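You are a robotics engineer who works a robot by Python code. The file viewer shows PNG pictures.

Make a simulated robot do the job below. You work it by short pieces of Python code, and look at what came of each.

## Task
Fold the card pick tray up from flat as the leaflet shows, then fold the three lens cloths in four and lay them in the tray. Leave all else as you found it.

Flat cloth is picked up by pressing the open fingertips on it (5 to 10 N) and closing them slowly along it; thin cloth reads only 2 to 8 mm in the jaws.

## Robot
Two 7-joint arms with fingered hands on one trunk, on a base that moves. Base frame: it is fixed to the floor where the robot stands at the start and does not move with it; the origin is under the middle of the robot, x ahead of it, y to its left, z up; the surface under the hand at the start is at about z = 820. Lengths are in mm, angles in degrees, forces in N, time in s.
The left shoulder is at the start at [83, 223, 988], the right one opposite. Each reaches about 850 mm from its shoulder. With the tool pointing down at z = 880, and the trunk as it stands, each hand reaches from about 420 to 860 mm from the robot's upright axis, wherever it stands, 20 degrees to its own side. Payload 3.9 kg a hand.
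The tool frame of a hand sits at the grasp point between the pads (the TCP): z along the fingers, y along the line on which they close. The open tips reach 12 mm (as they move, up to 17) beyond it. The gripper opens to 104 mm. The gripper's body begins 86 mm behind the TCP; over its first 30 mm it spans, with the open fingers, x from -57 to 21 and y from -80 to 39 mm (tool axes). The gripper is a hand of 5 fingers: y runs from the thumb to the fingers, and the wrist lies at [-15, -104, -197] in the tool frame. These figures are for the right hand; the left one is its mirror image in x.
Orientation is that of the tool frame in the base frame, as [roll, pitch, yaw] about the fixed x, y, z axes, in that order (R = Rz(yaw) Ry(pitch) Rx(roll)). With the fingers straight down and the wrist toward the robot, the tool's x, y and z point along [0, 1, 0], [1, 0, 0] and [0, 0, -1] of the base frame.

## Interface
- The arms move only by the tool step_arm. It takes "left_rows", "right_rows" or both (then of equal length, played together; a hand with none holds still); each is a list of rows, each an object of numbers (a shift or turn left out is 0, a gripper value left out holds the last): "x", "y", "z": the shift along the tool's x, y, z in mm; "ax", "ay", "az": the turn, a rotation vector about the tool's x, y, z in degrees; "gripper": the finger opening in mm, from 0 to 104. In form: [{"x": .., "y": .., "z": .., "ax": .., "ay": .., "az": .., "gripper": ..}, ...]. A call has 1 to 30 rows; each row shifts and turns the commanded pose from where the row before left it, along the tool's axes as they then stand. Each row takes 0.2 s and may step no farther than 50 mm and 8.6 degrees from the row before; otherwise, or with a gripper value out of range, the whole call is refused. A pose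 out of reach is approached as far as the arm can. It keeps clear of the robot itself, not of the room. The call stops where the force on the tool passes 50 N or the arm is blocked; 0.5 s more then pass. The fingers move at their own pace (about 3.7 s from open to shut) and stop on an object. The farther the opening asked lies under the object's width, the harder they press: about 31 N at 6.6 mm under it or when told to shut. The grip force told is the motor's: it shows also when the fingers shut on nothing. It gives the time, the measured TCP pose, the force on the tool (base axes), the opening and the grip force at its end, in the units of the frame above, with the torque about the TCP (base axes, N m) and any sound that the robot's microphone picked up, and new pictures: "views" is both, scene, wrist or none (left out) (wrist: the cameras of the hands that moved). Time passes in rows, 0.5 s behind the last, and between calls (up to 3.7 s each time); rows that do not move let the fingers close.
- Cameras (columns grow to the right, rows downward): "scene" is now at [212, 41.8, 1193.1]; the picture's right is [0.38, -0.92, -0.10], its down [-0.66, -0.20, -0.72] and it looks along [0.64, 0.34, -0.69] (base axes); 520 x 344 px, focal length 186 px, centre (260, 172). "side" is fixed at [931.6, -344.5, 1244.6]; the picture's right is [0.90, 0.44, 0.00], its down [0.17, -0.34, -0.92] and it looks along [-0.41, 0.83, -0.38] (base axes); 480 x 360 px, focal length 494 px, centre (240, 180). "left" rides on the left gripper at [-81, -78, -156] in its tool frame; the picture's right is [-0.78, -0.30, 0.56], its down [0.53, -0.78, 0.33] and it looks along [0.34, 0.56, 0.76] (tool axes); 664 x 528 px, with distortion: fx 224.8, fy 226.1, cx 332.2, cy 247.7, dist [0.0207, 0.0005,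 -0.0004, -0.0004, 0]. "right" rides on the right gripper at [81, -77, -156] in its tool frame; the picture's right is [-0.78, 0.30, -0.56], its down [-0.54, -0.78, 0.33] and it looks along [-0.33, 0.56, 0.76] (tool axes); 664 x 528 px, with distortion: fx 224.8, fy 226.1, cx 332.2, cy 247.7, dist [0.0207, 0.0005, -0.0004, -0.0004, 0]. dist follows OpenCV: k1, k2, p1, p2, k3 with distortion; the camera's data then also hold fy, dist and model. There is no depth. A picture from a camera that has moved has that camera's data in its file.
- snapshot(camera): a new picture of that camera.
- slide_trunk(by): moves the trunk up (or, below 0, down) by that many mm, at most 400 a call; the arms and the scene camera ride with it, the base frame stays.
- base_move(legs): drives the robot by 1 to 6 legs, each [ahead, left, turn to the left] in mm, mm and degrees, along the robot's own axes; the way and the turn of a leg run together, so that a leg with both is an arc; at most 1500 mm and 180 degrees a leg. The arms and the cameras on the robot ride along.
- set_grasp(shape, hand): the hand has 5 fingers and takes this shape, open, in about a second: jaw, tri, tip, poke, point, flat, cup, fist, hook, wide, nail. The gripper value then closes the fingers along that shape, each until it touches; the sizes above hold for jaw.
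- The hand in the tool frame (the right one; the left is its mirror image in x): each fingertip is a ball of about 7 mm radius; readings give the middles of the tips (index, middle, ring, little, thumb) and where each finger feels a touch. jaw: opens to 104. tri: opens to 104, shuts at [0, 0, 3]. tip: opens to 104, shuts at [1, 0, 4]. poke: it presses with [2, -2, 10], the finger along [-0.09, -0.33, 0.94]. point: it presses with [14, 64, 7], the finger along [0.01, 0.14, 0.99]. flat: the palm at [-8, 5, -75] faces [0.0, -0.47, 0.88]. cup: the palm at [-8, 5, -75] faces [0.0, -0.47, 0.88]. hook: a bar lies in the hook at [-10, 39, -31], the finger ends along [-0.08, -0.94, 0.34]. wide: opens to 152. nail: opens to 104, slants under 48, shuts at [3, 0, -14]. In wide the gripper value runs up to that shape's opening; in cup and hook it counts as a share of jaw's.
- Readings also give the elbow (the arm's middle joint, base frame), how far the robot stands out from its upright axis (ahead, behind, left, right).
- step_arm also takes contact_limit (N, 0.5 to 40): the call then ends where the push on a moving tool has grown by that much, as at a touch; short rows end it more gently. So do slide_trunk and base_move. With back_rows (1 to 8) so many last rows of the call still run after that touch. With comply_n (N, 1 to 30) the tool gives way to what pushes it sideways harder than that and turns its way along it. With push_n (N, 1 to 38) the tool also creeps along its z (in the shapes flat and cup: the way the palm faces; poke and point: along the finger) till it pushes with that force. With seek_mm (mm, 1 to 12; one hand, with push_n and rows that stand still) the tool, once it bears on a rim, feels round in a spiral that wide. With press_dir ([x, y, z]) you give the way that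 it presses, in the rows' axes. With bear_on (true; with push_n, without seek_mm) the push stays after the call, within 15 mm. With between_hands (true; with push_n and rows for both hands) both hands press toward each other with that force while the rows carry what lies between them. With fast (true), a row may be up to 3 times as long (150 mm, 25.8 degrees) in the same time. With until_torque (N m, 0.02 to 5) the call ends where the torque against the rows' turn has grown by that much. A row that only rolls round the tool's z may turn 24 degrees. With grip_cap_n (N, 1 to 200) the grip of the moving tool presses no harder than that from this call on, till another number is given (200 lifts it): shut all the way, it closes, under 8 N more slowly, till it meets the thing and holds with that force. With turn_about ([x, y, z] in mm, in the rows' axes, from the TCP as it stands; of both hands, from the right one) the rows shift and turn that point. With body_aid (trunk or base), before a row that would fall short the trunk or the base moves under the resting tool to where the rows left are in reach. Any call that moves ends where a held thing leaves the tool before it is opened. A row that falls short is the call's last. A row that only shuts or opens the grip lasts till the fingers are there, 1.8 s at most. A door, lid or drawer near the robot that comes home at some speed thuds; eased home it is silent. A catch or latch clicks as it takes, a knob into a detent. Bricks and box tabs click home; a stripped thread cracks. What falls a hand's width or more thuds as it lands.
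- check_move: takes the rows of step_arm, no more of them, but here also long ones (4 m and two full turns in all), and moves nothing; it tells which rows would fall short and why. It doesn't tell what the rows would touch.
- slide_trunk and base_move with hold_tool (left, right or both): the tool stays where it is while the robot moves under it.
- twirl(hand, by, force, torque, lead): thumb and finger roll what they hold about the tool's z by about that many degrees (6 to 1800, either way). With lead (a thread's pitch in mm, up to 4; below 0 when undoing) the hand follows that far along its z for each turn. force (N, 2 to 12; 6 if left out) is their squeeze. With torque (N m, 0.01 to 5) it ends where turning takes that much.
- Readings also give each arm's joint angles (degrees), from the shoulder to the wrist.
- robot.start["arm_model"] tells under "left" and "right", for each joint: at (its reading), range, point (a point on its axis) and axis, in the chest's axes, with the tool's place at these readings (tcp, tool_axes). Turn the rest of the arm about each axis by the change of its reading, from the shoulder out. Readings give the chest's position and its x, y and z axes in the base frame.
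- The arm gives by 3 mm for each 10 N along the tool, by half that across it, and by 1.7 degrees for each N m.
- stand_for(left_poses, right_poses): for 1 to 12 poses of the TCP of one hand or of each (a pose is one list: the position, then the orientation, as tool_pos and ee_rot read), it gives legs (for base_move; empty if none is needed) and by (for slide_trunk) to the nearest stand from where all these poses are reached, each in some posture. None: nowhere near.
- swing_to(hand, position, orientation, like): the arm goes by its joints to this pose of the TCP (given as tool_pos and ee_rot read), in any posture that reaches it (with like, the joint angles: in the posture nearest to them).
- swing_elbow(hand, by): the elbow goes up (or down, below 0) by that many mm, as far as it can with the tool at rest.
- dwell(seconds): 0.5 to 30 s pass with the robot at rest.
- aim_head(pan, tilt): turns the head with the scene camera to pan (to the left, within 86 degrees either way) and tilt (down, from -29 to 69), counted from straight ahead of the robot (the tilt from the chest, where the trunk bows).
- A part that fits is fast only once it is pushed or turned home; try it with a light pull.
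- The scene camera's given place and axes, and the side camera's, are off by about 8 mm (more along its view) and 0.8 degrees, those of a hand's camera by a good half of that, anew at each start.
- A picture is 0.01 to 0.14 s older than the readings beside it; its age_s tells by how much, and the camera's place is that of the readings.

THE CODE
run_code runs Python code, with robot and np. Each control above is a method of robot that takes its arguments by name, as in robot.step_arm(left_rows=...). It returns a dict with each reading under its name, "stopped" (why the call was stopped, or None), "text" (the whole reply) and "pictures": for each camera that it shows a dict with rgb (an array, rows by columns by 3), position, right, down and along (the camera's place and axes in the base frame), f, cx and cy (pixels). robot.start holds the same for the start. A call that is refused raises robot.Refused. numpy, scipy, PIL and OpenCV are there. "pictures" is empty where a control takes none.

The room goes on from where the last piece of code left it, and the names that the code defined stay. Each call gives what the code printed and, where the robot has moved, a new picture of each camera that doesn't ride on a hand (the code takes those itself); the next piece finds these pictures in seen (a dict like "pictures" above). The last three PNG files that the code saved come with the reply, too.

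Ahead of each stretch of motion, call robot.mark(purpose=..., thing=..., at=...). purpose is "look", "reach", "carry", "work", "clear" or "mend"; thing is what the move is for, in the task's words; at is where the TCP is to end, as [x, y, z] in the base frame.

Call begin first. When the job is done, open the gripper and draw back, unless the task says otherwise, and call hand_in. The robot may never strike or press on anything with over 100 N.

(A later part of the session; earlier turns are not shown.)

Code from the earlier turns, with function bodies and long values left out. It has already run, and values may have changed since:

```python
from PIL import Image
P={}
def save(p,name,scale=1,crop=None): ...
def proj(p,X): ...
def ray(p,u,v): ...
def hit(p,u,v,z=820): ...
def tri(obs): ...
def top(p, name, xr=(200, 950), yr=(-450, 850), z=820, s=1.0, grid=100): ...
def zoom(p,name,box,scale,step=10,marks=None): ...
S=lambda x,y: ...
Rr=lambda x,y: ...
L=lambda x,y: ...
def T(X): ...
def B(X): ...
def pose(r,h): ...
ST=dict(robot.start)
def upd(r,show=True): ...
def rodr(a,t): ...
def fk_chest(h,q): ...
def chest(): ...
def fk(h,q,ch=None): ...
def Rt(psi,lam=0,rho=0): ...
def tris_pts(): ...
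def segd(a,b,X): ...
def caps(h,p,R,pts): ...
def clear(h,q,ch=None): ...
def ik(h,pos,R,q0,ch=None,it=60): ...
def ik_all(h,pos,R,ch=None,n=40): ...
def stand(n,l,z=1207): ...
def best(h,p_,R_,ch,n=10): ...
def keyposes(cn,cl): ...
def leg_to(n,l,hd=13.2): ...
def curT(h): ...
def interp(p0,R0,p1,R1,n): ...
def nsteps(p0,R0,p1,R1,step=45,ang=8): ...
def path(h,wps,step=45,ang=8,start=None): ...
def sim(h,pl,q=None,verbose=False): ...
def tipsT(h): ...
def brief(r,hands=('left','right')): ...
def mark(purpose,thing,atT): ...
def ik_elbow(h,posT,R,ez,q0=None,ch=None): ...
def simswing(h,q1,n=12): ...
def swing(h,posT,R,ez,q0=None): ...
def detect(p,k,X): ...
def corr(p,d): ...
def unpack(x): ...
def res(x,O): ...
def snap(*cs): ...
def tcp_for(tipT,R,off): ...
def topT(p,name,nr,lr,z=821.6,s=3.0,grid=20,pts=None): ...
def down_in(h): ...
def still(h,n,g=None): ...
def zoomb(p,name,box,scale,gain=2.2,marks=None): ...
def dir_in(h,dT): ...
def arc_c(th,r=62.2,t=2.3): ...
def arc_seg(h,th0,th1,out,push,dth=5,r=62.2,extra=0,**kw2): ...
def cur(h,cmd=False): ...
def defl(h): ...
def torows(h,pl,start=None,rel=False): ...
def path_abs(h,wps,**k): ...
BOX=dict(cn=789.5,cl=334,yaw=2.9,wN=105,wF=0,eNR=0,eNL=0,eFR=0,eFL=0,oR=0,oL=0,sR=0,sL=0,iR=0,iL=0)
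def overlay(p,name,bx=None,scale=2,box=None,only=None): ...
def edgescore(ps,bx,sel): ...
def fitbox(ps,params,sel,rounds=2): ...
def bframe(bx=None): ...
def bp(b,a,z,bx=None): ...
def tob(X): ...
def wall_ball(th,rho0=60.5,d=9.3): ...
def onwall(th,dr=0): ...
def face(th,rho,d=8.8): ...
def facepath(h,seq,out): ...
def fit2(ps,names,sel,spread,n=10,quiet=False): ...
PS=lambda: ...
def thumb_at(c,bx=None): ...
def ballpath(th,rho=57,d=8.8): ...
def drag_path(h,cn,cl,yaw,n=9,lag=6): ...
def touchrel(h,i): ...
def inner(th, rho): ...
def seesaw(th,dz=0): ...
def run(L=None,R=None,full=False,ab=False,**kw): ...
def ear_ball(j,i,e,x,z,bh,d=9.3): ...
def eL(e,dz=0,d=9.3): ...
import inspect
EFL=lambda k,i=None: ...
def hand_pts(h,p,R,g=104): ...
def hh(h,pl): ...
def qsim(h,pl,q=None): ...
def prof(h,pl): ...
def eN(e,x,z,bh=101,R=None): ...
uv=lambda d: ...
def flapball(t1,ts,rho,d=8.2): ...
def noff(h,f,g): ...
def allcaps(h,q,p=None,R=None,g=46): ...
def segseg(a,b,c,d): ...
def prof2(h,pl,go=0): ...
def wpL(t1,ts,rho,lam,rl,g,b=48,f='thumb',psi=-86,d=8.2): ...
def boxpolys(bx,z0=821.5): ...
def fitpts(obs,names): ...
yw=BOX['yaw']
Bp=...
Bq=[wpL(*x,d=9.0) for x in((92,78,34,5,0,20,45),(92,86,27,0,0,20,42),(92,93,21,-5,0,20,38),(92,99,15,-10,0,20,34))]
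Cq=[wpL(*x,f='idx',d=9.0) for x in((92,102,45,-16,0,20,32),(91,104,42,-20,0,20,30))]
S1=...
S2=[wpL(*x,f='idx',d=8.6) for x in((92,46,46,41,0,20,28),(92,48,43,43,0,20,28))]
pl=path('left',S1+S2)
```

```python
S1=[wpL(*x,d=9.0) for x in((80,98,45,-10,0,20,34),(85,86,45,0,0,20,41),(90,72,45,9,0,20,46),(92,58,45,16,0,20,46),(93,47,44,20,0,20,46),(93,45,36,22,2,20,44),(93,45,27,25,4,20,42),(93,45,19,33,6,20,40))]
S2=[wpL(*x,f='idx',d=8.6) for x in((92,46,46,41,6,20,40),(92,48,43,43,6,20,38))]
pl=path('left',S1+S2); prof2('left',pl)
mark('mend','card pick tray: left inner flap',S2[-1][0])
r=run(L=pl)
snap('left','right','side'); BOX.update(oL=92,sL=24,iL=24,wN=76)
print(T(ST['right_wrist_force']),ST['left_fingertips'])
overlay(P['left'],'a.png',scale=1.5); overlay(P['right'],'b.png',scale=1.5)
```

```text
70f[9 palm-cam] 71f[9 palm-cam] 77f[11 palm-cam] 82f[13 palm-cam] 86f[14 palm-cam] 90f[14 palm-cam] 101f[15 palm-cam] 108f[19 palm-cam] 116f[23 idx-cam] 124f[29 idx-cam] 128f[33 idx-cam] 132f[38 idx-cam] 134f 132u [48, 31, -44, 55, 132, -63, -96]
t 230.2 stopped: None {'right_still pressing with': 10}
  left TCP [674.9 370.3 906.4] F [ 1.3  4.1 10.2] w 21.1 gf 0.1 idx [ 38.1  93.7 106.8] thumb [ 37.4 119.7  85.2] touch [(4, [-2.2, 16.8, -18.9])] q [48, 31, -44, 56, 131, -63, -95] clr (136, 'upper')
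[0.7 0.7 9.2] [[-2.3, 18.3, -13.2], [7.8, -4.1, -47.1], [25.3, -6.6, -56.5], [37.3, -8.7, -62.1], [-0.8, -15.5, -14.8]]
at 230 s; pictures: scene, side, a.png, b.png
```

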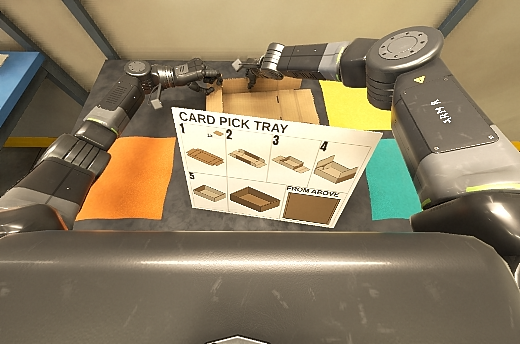

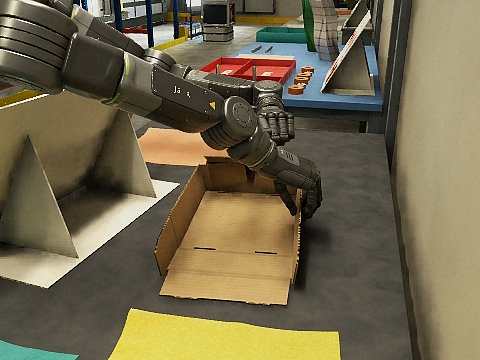

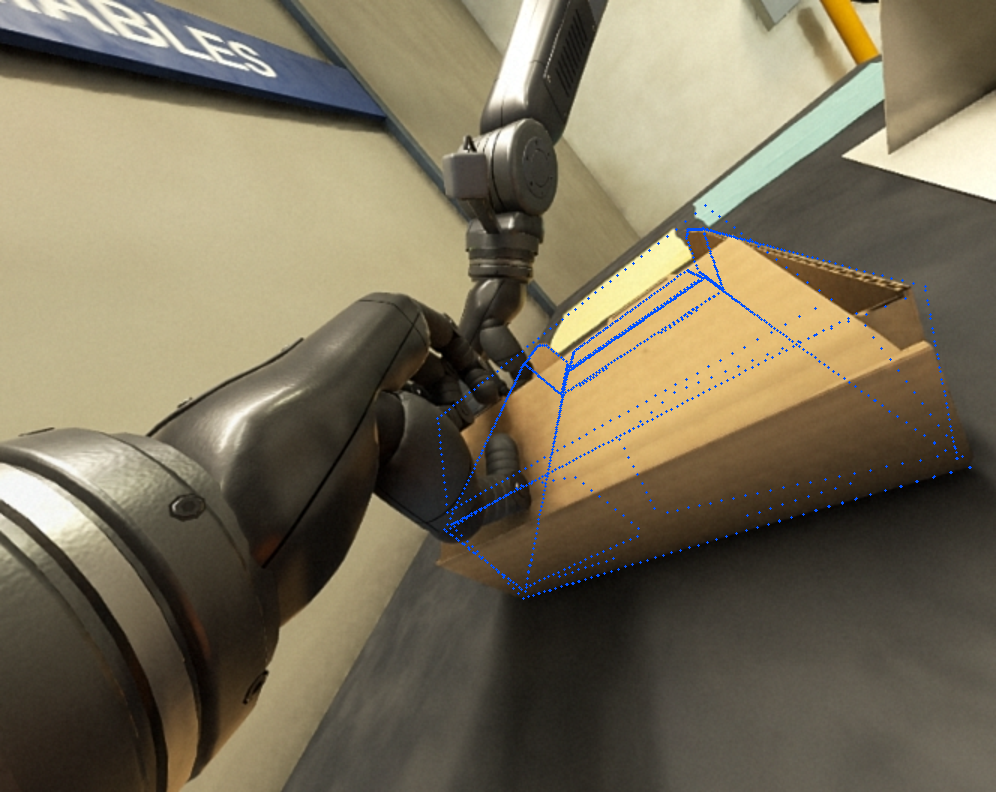

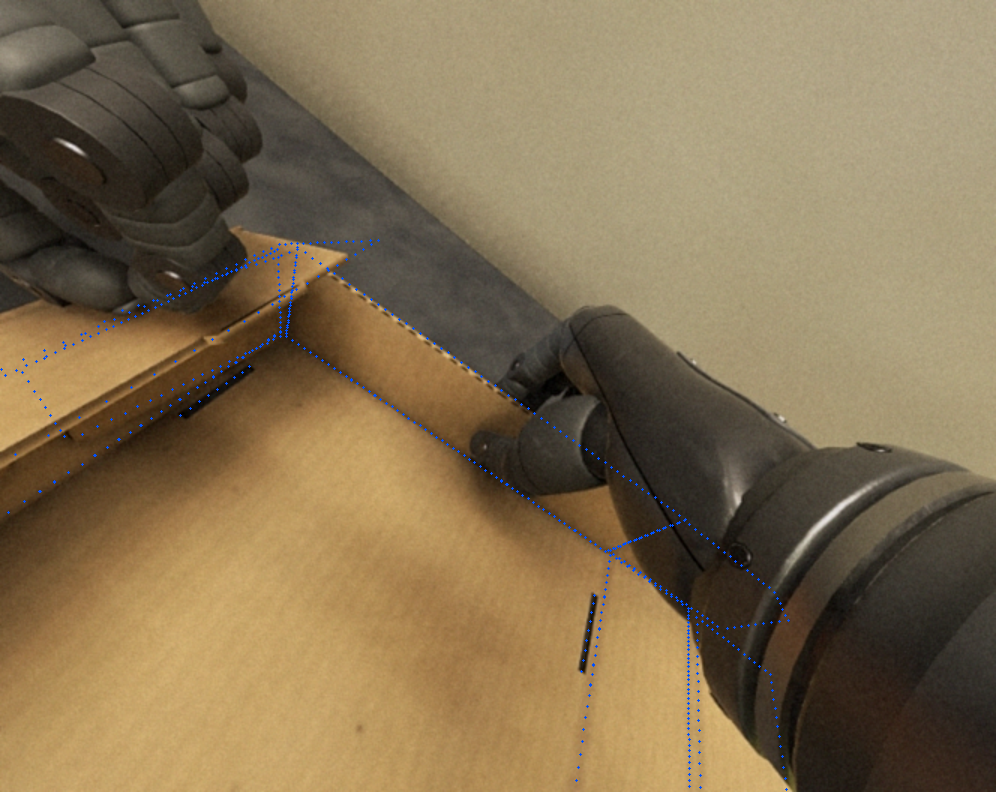

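```python
BOX.update(oL=80,sL=33,iL=33)
obs=[('left','iL',2,(485,157.7)),('left','oL',2,(617,228.5)),('left','oL',3,(647.7,310.5)),('left','oL',0,(351,398.5)),('right','iL',1,(231,171)),('left','wN',1,(604,192))]
fitpts(obs,['oL','iL','wN'])
bpz=boxpolys(BOX); print([tob(x).tolist() for x in bpz['oL']],[tob(x).tolist() for x in bpz['iL']])
overlay(P['left'],'a.png',scale=2.5,box=(260,130,664,420),only=['oL','sL','iL','wN'])
```

```text
{'oL': 74.11, 'iL': 48.57, 'wN': 79.19}
[[6.0, 1.3], [-7.6, 0.3], [-1.4, 0.3], [-2.5, -0.1], [-0.9, -1.7], [0.6, 2.6]]
[[96.5, 123.5, 0.0], [96.5, 140.9, 61.1], [-96.5, 140.9, 61.1], [-96.5, 123.5, 0.0]] [[94.5, 138.8, 67.8], [91.0, 84.2, 92.5], [-91.0, 84.2, 92.5], [-94.5, 138.8, 67.8]]
at 230 s; pictures: a.png
```

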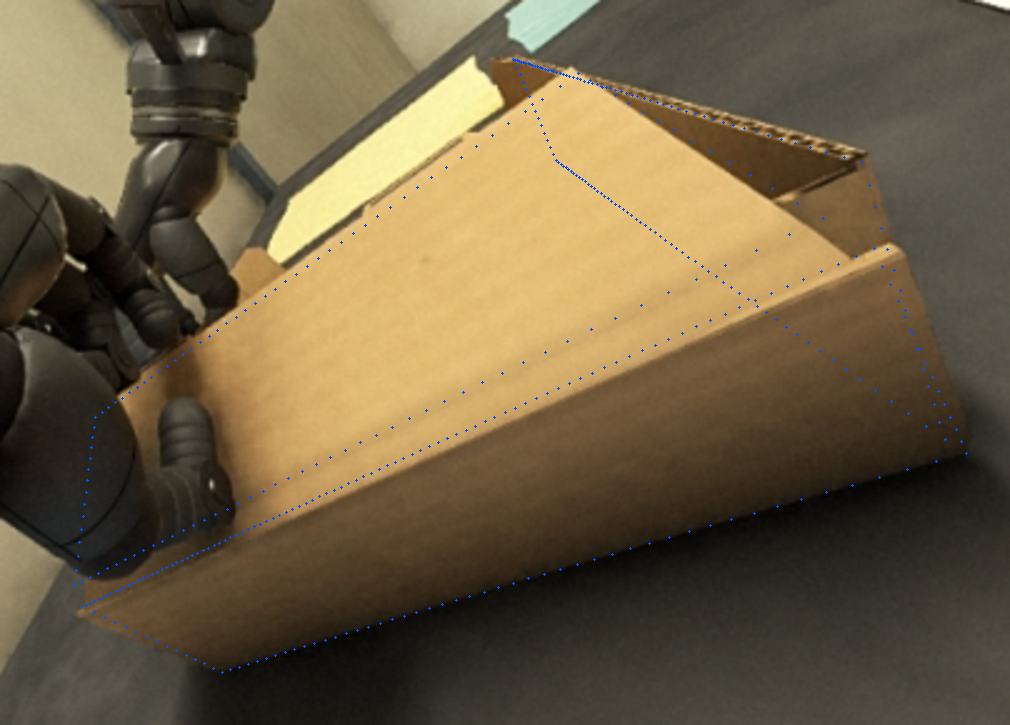

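```python
def fb2(t1,F,rho,d): return np.array([123.5,-0.5])+63.5*uv(t1)+rho*uv(F)-d*uv(F+90)
def wp2(t1,F,rho,d,lam,rl,g,b,f):
    R=Rt(-86+yw,lam,rl); a_,z_=fb2(t1,F,rho,d); return (tcp_for(bp(b,a_,z_),R,noff('left',f,g)),R,g)
print(fb2(74,156,29.3,13.4),tob(tipsT('left')[4]))
w=[wp2(*x) for x in((76,157,29.5,12,40,6,15,38,'thumb'),(78,158,30,10.8,36,5,10,39,'thumb'),(81,160,31,9.3,30,4,6,40,'thumb'),(84,162,31,8.6,24,3,3,41,'thumb'),(87,165,31,8.6,17,2,3,42,'thumb'),(89,168,48,8.8,10,1,3,45,'idx'),(90,173,48,8.8,2,0,3,46,'idx'),(90,178,48,8.8,-6,0,3,46,'idx'),(90,181,48,8.8,-12,0,3,46,'idx'))]
pl=path('left',w); prof2('left',pl)
mark('work','card pick tray: left inner flap over',w[-1][0])
r=run(L=pl)
snap('left','right','side'); BOX.update(oL=90,sL=91,iL=0)
print(T(ST['right_wrist_force']),ST['left_fingertips'])
overlay(P['left'],'a.png',scale=2.5,box=(260,130,664,420),only=['oL','sL','iL','wN'])
```

```text
[119.6863612   84.69901047] [ 37.4 119.7  85.2]
135f 134f 130f 125f[42 palm-cam] 116f[35 palm-cam] 105f[32 palm-cam] 99f[30 palm-cam] 93f[29 palm-cam] 82f[27 palm-cam] 73f[23 palm-cam] [75, 21, -78, 53, 94, -70, -54]
t 232.7 stopped: stopped in row 9 (left hand): the held thing left the tool; the commanded pose is now the measured one {'right_still pressing with': 10, 'stopped in row 9 (left hand)': 'the held thing left the tool; the commanded pose is now the measured one'}
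  left TCP [680.8 354.1 880.4] F [ 0.4 -0.1  2.9] w 3.6 gf 0.1 idx [42.6 73.1 71.9] thumb [41.5 92.3 73.4] touch [(0, [-3.8, 2.8, -5.3]), (4, [0.2, -0.3, -8.0])] q [69, 25, -70, 55, 102, -66, -62] clr (91, 'fore')
[-2.3  0.3 10.2] [[-3.8, 9.0, -12.7], [8.6, -3.6, -48.1], [25.1, -6.9, -54.8], [35.2, -7.4, -62.3], [-3.5, -10.2, -14.8]]
at 233 s; pictures: scene, side, a.png
```

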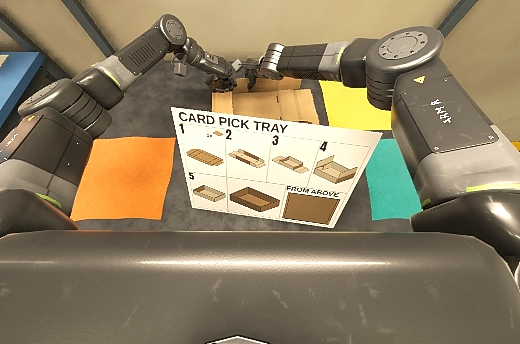

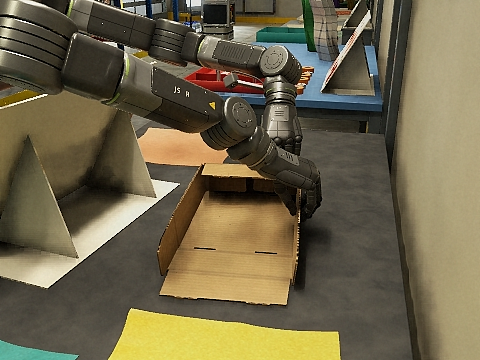

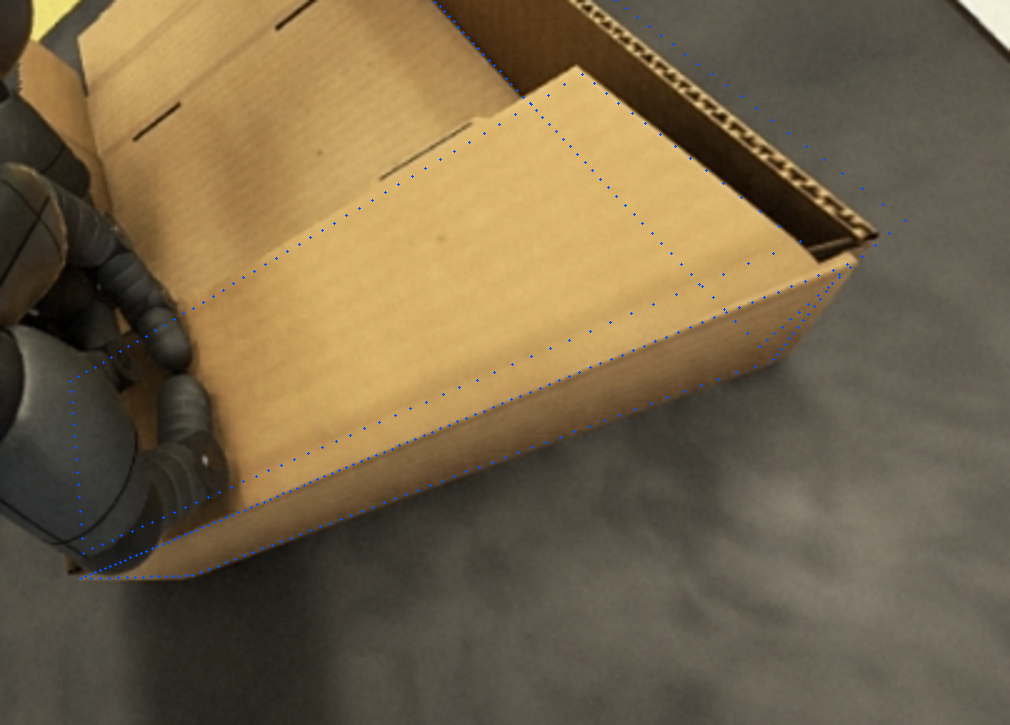

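```python
w=[wp2(89,182,50,8.8,-9,0,None or 3,44,'idx'),wp2(88,184,50,8.8,-14,0,8,44,'idx')]
for g,lam in((13,-14),(18,-13),(23,-13),(28,-12),(33,-12),(38,-11),(43,-11),(47,-10),(47,-10)): w.append(wp2(87,185,50,8.8,lam,0,g,44,'idx'))
w+=[wp2(87,189,50,8.8,-4,0,47,42,'idx'),wp2(87,193,50,8.8,1,0,47,40,'idx'),wp2(88,197,49.5,8.8,5,0,47,38,'idx')]
pl=path('left',w); prof2('left',pl)
for p,R,g in pl: print(tob(T(p+R@noff('left','thumb',g))),tob(T(p+R@noff('left','idx',g))))
mark('work','card pick tray: left inner flap down',w[-1][0])
r=run(L=pl)
snap('left','right','side'); BOX.update(oL=88,sL=109,iL=0,wN=86)
print(T(ST['right_wrist_force']),ST['left_fingertips'])
overlay(P['left'],'a.png',scale=2.5,box=(260,130,664,420),only=['oL','sL','iL','wN'])
```

```text
84f[28 palm-cam] 77f[25 palm-cam] 71f[23 palm-cam] 73f[25 palm-cam] 76f[27 palm-cam] 78f[28 palm-cam] 81f[31 palm-cam] 83f[32 palm-cam] 85f[34 palm-cam] 87f[35 palm-cam] 90f[37 palm-cam] 90f[37 palm-cam] 97f[43 palm-cam] 103f 108f [65, 29, -68, 57, 105, -64, -67]
[43.7 91.2 73.1] [44.7 74.1 71.9]
[43.  91.2 72.9] [44.  74.3 70. ]
[42.7 96.6 73.8] [44.  75.3 68.3]
[ 42.3 102.5  74.1] [44.  76.3 67.4]
[ 42.1 107.4  74.7] [44.1 76.3 67.3]
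[ 41.7 112.3  75.9] [44.  76.3 67.3]
[ 41.4 117.3  76.3] [44.1 76.2 67.4]
[ 40.9 122.1  77.3] [44.  76.2 67.3]
[ 40.7 127.3  77.5] [44.1 76.3 67.3]
[ 40.2 132.1  78.4] [44.  76.2 67.3]
[ 40.  136.3  78.1] [44.  76.3 67.3]
[ 40.  136.3  78.1] [44.  76.3 67.3]
[ 38.  136.8  68.2] [42.  76.1 63.8]
[ 36.  137.1  59.4] [40.  76.1 60.2]
[ 34.  136.6  51.8] [38.  75.8 56.9]
t 236.7 stopped: None {'right_still pressing with': 10}
  left TCP [669.9 375.2 862.3] F [ 1.4 -1.7  2.8] w 48.6 gf 0.0 idx [38.3 74.3 57.4] thumb [ 34.  136.7  52.2] touch [(0, [-4.4, 1.8, -7.8])] q [65, 30, -68, 58, 105, -64, -66] clr (108, 'fore')
[-4.5  1.4 10.5] [[-0.8, 31.1, -13.8], [9.8, -4.1, -46.5], [25.1, -6.9, -54.8], [35.2, -7.4, -62.3], [-0.6, -31.6, -14.3]]
at 237 s; pictures: scene, side, a.png
```

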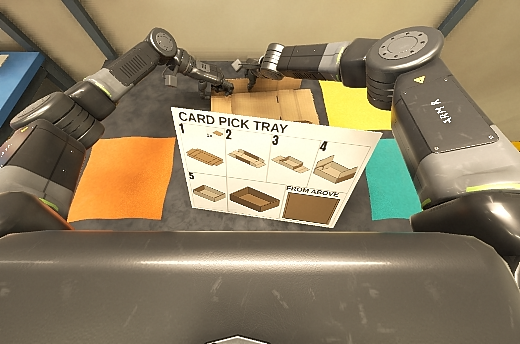

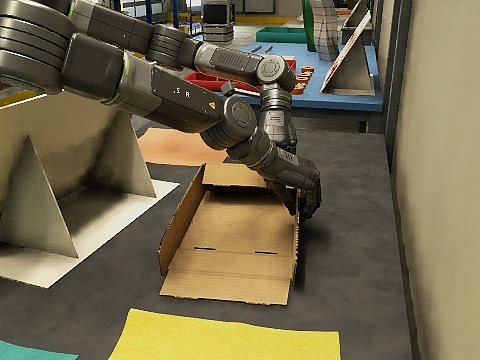

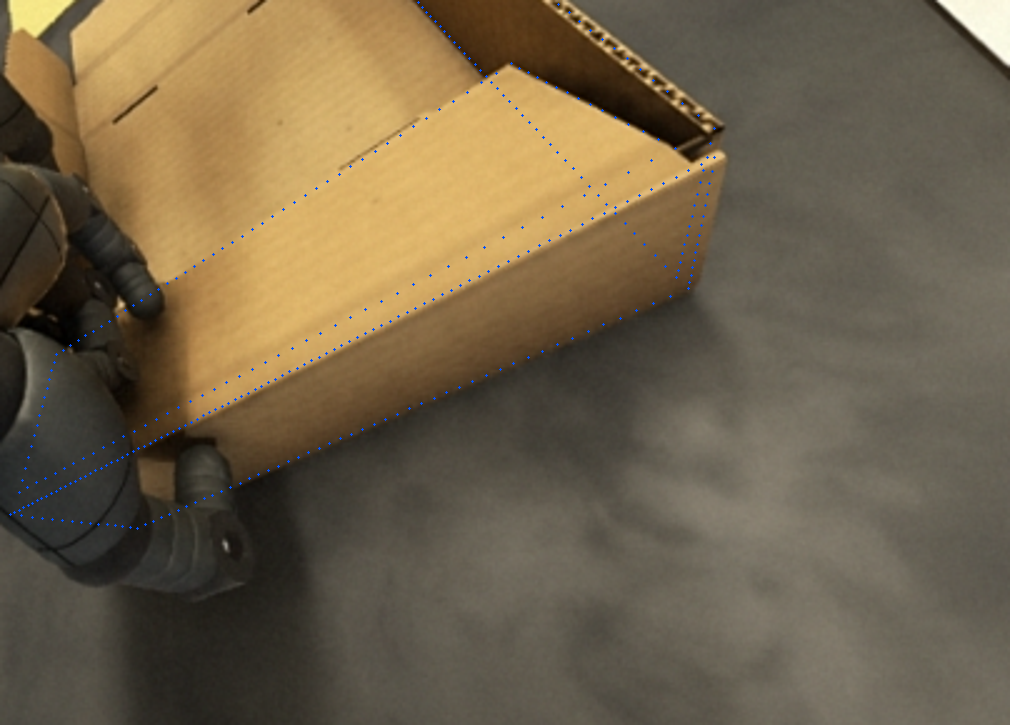

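```python
def wpp(ai,zi,g,lam,b=38,h='left'):
    R=Rt(-88+yw,lam,0); return (tcp_for(bp(b,ai,zi),R,noff('left','idx',g)),R,g)
w=[wpp(*x) for x in((75.5,52.5,44,4),(77,48,41,3),(80,44,38,2),(84,41,34,1),(88,39.5,30,0),(92,38.5,26,0),(96,38,22,0),(99.5,38,18,0),(99.5,38,18,0))]
pl=path('left',w); prof2('left',pl)
r=run(L=pl,grip_cap_n=22)
snap('left','right','side'); BOX.update(oL=90,sL=105,iL=50)
print(T(ST['right_wrist_force']),ST['left_fingertips'],[tob(x).tolist() for x in tipsT('left')])
overlay(P['left'],'a.png',scale=2.5,box=(260,130,664,420),only=['oL','sL','iL','wN']);overlay(P['right'],'b.png',scale=2.5,box=(0,60,400,400),only=['oL','sL','iL','slot'])
```

```text
103f 101f 100f 100f 99f 100f 101f 102f 102f [67, 27, -71, 54, 103, -66, -68]
t 238.9 stopped: None {'right_still pressing with': 10}
  left TCP [671.1 386.2 851.8] F [ 0.2  0.3 13.9] w 20.3 gf 13.2 idx [36.4 99.2 46.1] thumb [ 35.9 131.6  47.1] touch [(0, [3.6, 7.7, -5.1]), (1, [-0.3, 5.5, -21.7]), (4, [3.7, -3.8, -5.6])] q [67, 28, -71, 54, 102, -66, -67] clr (102, 'fore')
[-2.  -0.1 10.3] [[-3.2, 15.4, -15.9], [10.2, 1.1, -56.0], [25.9, -4.8, -66.2], [36.9, -5.2, -70.9], [-2.6, -17.0, -16.7]] [[36.4, 99.2, 46.1], [48.9, 113.7, 86.4], [64.4, 120.0, 96.8], [75.3, 120.8, 101.6], [35.9, 131.6, 47.1]]
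at 239 s; pictures: scene, side, a.png, b.png
```

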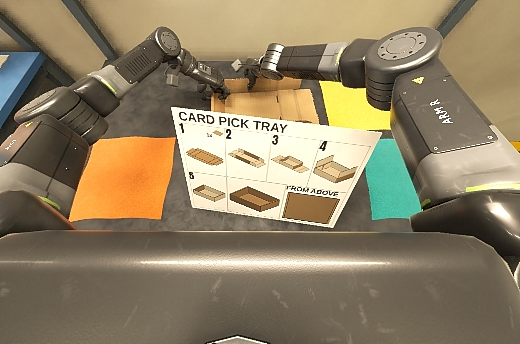

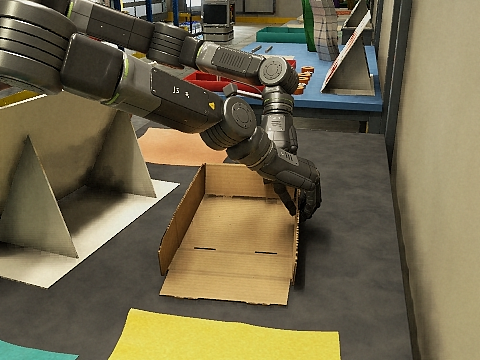

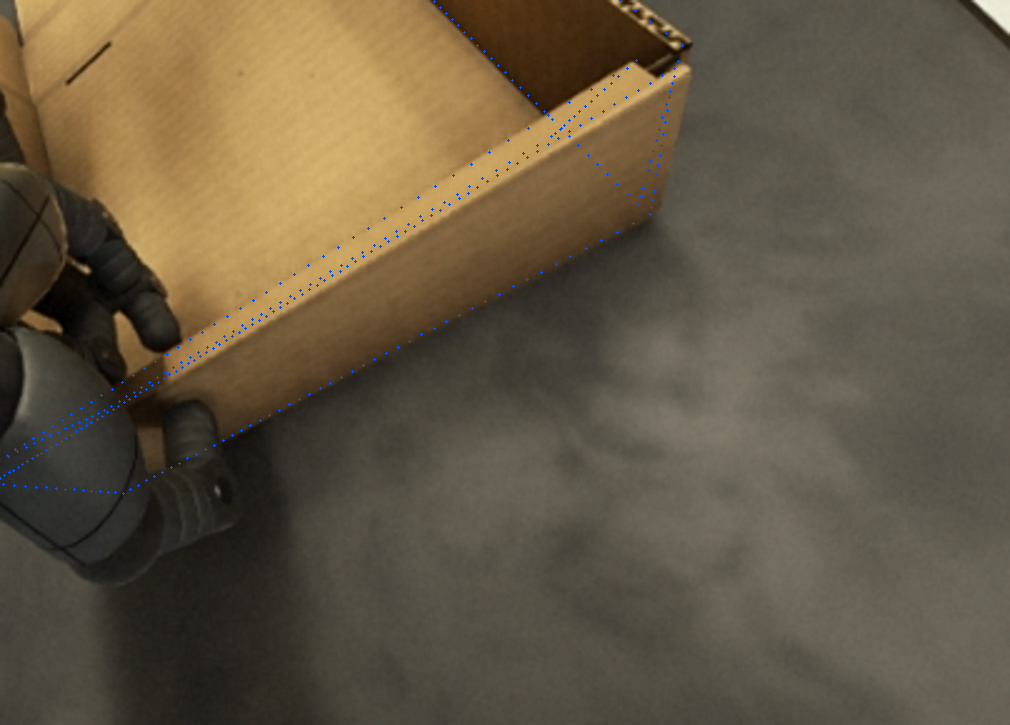

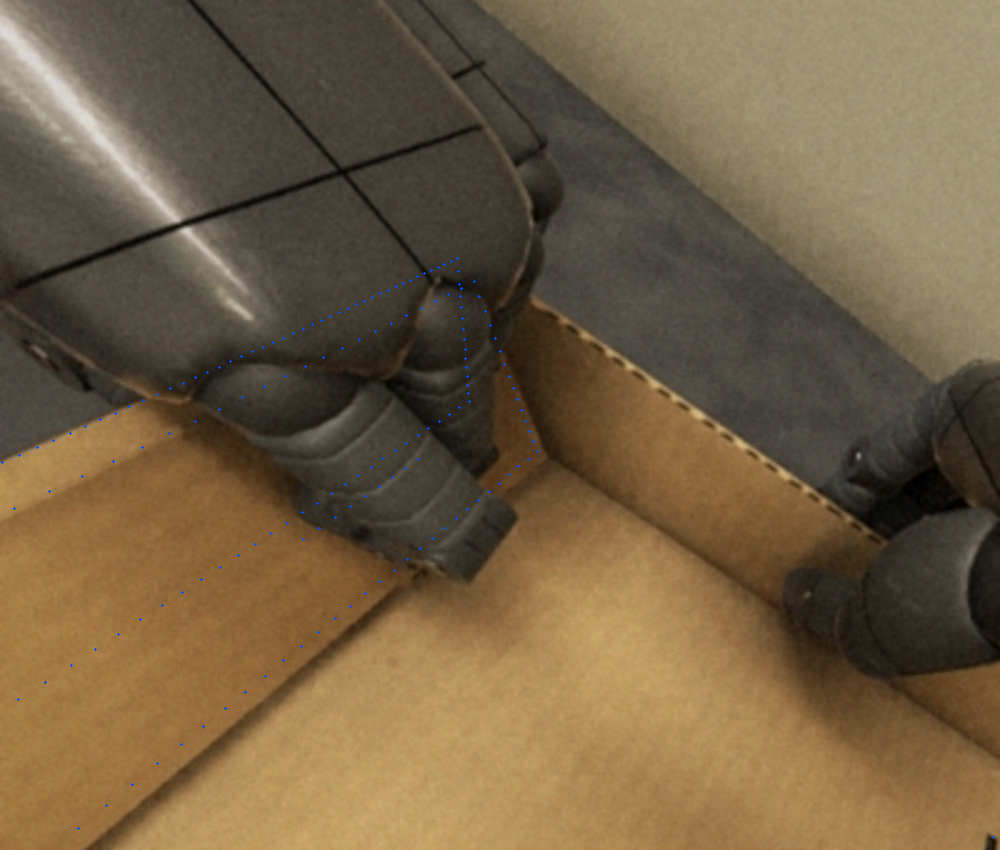

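```python
def wpc(ac,zc,g,lam,b=36):
    R=Rt(-88+yw,lam,0); return (tcp_for(bp(b,ac,zc),R,[-2.9,-0.8,-16.3]),R,g)
w=[wpc(*x) for x in((115.6,49,18,-5),(116.4,50,15,-10),(118,50.5,12,-14),(119.5,50.5,8,-14),(120.5,50.5,4,-14),(120.5,50.5,4,-14),(120.5,50.5,4,-14))]
pl=path('left',w); prof2('left',pl)
r=run(L=pl,grip_cap_n=25)
snap('left','right','side'); BOX.update(oL=90,sL=90,iL=90)
print(T(ST['right_wrist_force']),ST['left_fingertips'],[tob(x).tolist() for x in tipsT('left')])
overlay(P['left'],'a.png',scale=2.5,box=(260,130,664,420),only=['oL','sL','iL','wN']);overlay(P['right'],'b.png',scale=2.5,box=(0,60,400,400),only=['oL','sL','iL','slot'])
```

```text
95f 88f 83f 84f 85f 85f 85f [73, 24, -78, 54, 94, -70, -58]
t 240.5 stopped: None {'right_still pressing with': 10}
  left TCP [669.8 391.  851.9] F [ 3.7 -6.9  5.8] w 17.7 gf 25.1 idx [ 35.8 101.1  42.5] thumb [ 36.2 131.1  48.8] touch [(0, [3.3, 7.9, -3.7]), (4, [0.8, -5.0, -0.4])] q [72, 24, -77, 54, 94, -70, -59] clr (83, 'fore')
[-3.9  1.5 10.2] [[-3.2, 15.4, -15.9], [9.0, -1.9, -59.3], [25.9, -4.8, -66.2], [36.9, -5.2, -70.9], [-1.9, -15.3, -15.3]] [[35.8, 101.1, 42.5], [48.1, 108.5, 88.5], [65.0, 110.4, 95.8], [76.1, 109.9, 100.4], [36.2, 131.1, 48.8]]
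at 241 s; pictures: scene, side, a.png, b.png
```

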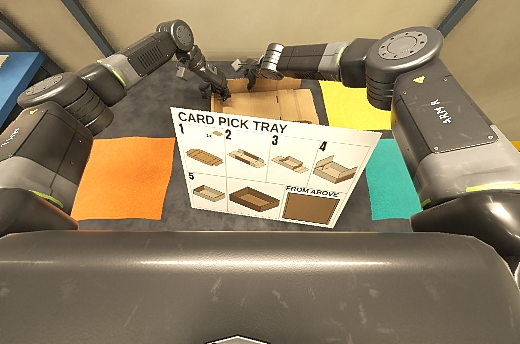

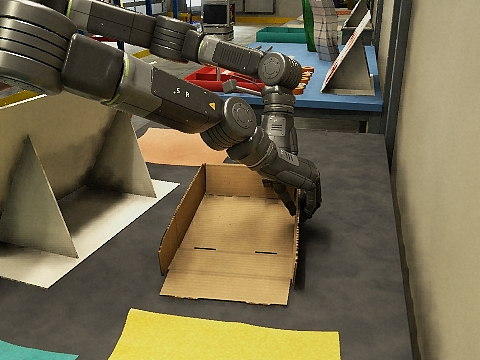

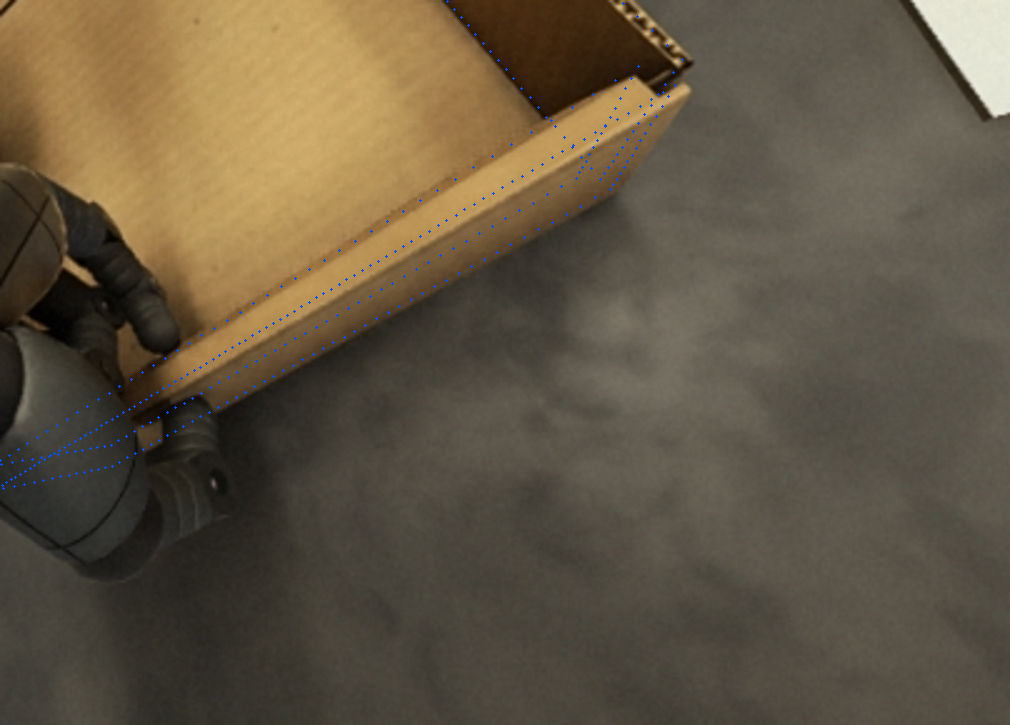

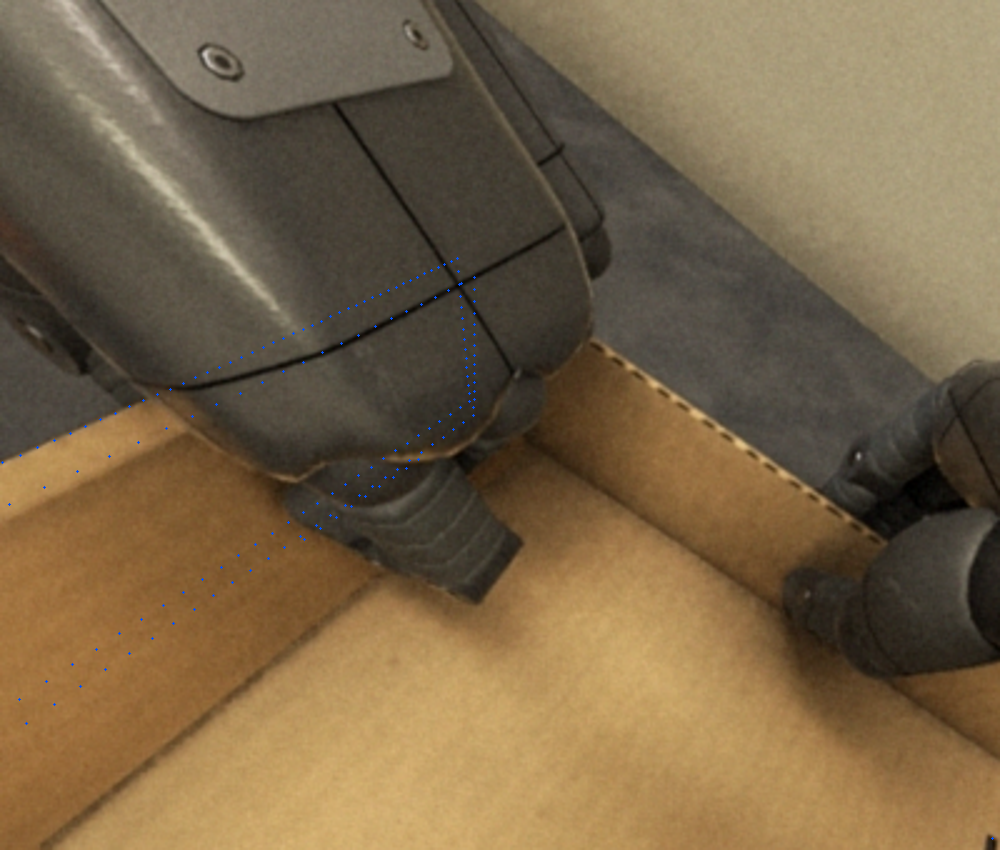

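```python
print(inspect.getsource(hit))
for u in((19.7,397.7),(153.7,287.7)):
    for z in(822,825,828): print(u,z,tob(T(hit(P['right'],u,z))) if True else 0)
Image.fromarray(P['side']['rgb']).crop((185,140,315,220)).resize((1040,640),Image.BICUBIC).save('a.png')
Image.fromarray(P['left']['rgb']).crop((460,130,570,230)).resize((880,800),Image.BICUBIC).save('b.png')
Image.fromarray(P['right']['rgb']).crop((0,200,240,440)).resize((960,960),Image.BICUBIC).save('c.png')
```

```text
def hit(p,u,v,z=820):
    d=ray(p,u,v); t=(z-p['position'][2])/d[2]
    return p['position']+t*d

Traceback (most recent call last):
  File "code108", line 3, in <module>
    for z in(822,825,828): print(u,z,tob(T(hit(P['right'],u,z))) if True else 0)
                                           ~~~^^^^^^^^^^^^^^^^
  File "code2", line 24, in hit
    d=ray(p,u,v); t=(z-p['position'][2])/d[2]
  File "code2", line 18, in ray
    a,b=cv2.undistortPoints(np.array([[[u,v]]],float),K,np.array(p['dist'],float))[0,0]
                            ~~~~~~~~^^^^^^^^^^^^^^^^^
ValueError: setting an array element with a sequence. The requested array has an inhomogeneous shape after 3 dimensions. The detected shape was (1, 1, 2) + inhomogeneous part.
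at 241 s; pictures: none, as the robot has not moved
```

```python
for u in((19.7,397.7),(153.7,287.7)):
    for z in(822,825,828): print(u,z,tob(T(hit(P['right'],*u,z))))
Image.fromarray(P['side']['rgb']).crop((185,140,315,220)).resize((1040,640),Image.BICUBIC).save('a.png')
Image.fromarray(P['left']['rgb']).crop((460,130,570,230)).resize((880,800),Image.BICUBIC).save('b.png')
Image.fromarray(P['right']['rgb']).crop((0,200,240,440)).resize((960,960),Image.BICUBIC).save('c.png')
```

```text
(19.7, 397.7) 822 [-33.5  94.7   0.5]
(19.7, 397.7) 825 [-33.   93.6   3.5]
(19.7, 397.7) 828 [-32.6  92.4   6.5]
(153.7, 287.7) 822 [37.5 95.5  0.5]
(153.7, 287.7) 825 [36.9 94.4  3.5]
(153.7, 287.7) 828 [36.2 93.1  6.5]
at 241 s; pictures: a.png, b.png, c.png
```

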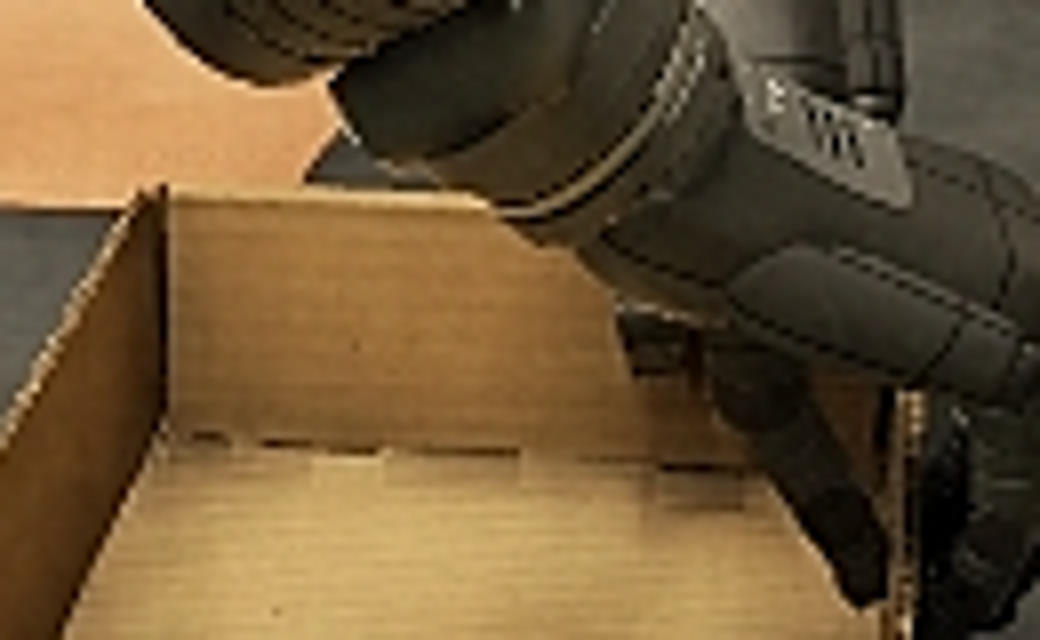

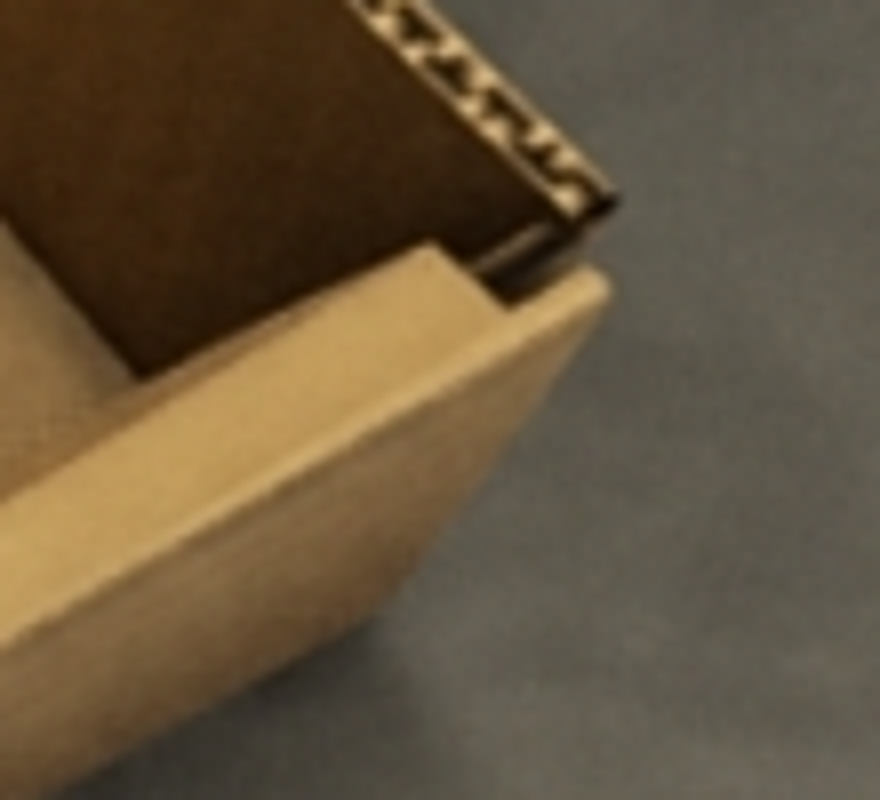

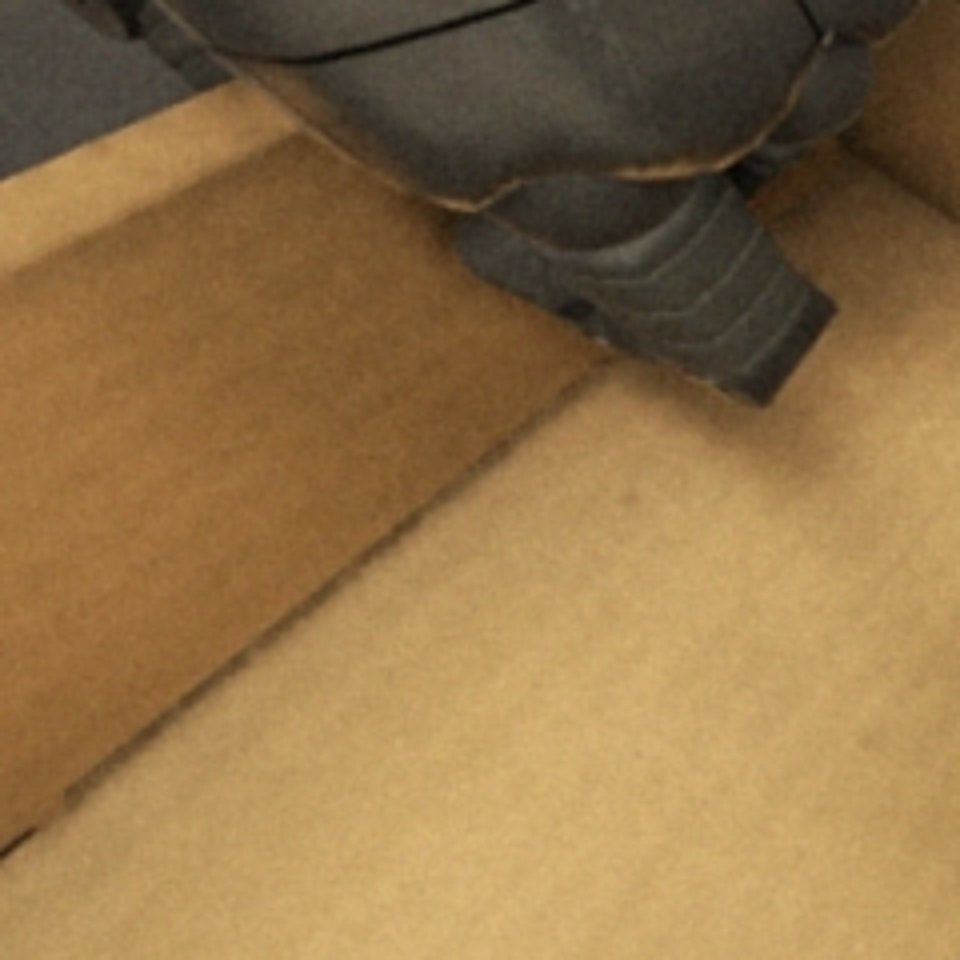

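```python
offT=np.array(ST['left_fingertips'][4]); Xt=tipsT('left')[4]; C,Bv,Av=bframe()
w=[]
for lam,dz in((-13,1.5),(-11,3),(-8,3.3),(-5,3.3),(-2,3.3),(-2,3.3),(-2,3.3)):
    R=Rt(-88+yw,lam,0); w.append((tcp_for(Xt+[0,0,dz]+Bv*0.8,R,offT),R,0))
pl=path('left',w); prof2('left',pl)
r=run(L=pl,grip_cap_n=200)
snap('left','right','side')
print(T(ST['right_wrist_force']),ST['left_fingertips'],[tob(x).tolist() for x in tipsT('left')])
overlay(P['left'],'a.png',scale=2.5,box=(260,130,664,420),only=['oL','sL','iL','wN']);overlay(P['right'],'b.png',scale=2.5,box=(0,60,400,400),only=['oL','sL','iL','slot'])
```

```text
84f 88f 92f 97f 101f 101f 101f [68, 28, -71, 55, 101, -67, -65]
t 242.0 stopped: None {'right_still pressing with': 10}
  left TCP [669.9 391.3 853.6] F [ 1.3 -4.2 -0.7] w 14.6 gf 31.5 idx [ 35.8 102.7  45.1] thumb [ 36.1 132.9  47.8] touch [(0, [4.1, 7.7, -5.5]), (1, [1.2, -0.3, -27.7]), (4, [2.4, -5.4, -2.6])] q [68, 28, -71, 55, 100, -68, -65] clr (102, 'fore')
[-3.4  1.2  9.9] [[-3.5, 16.6, -13.7], [9.0, -1.9, -59.3], [25.9, -4.8, -66.2], [36.9, -5.2, -70.9], [-2.0, -13.6, -15.1]] [[35.8, 102.7, 45.1], [47.8, 119.7, 91.4], [64.7, 123.0, 98.4], [75.6, 123.6, 103.0], [36.1, 132.9, 47.8]]
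at 242 s; pictures: scene, side, a.png, b.png
```

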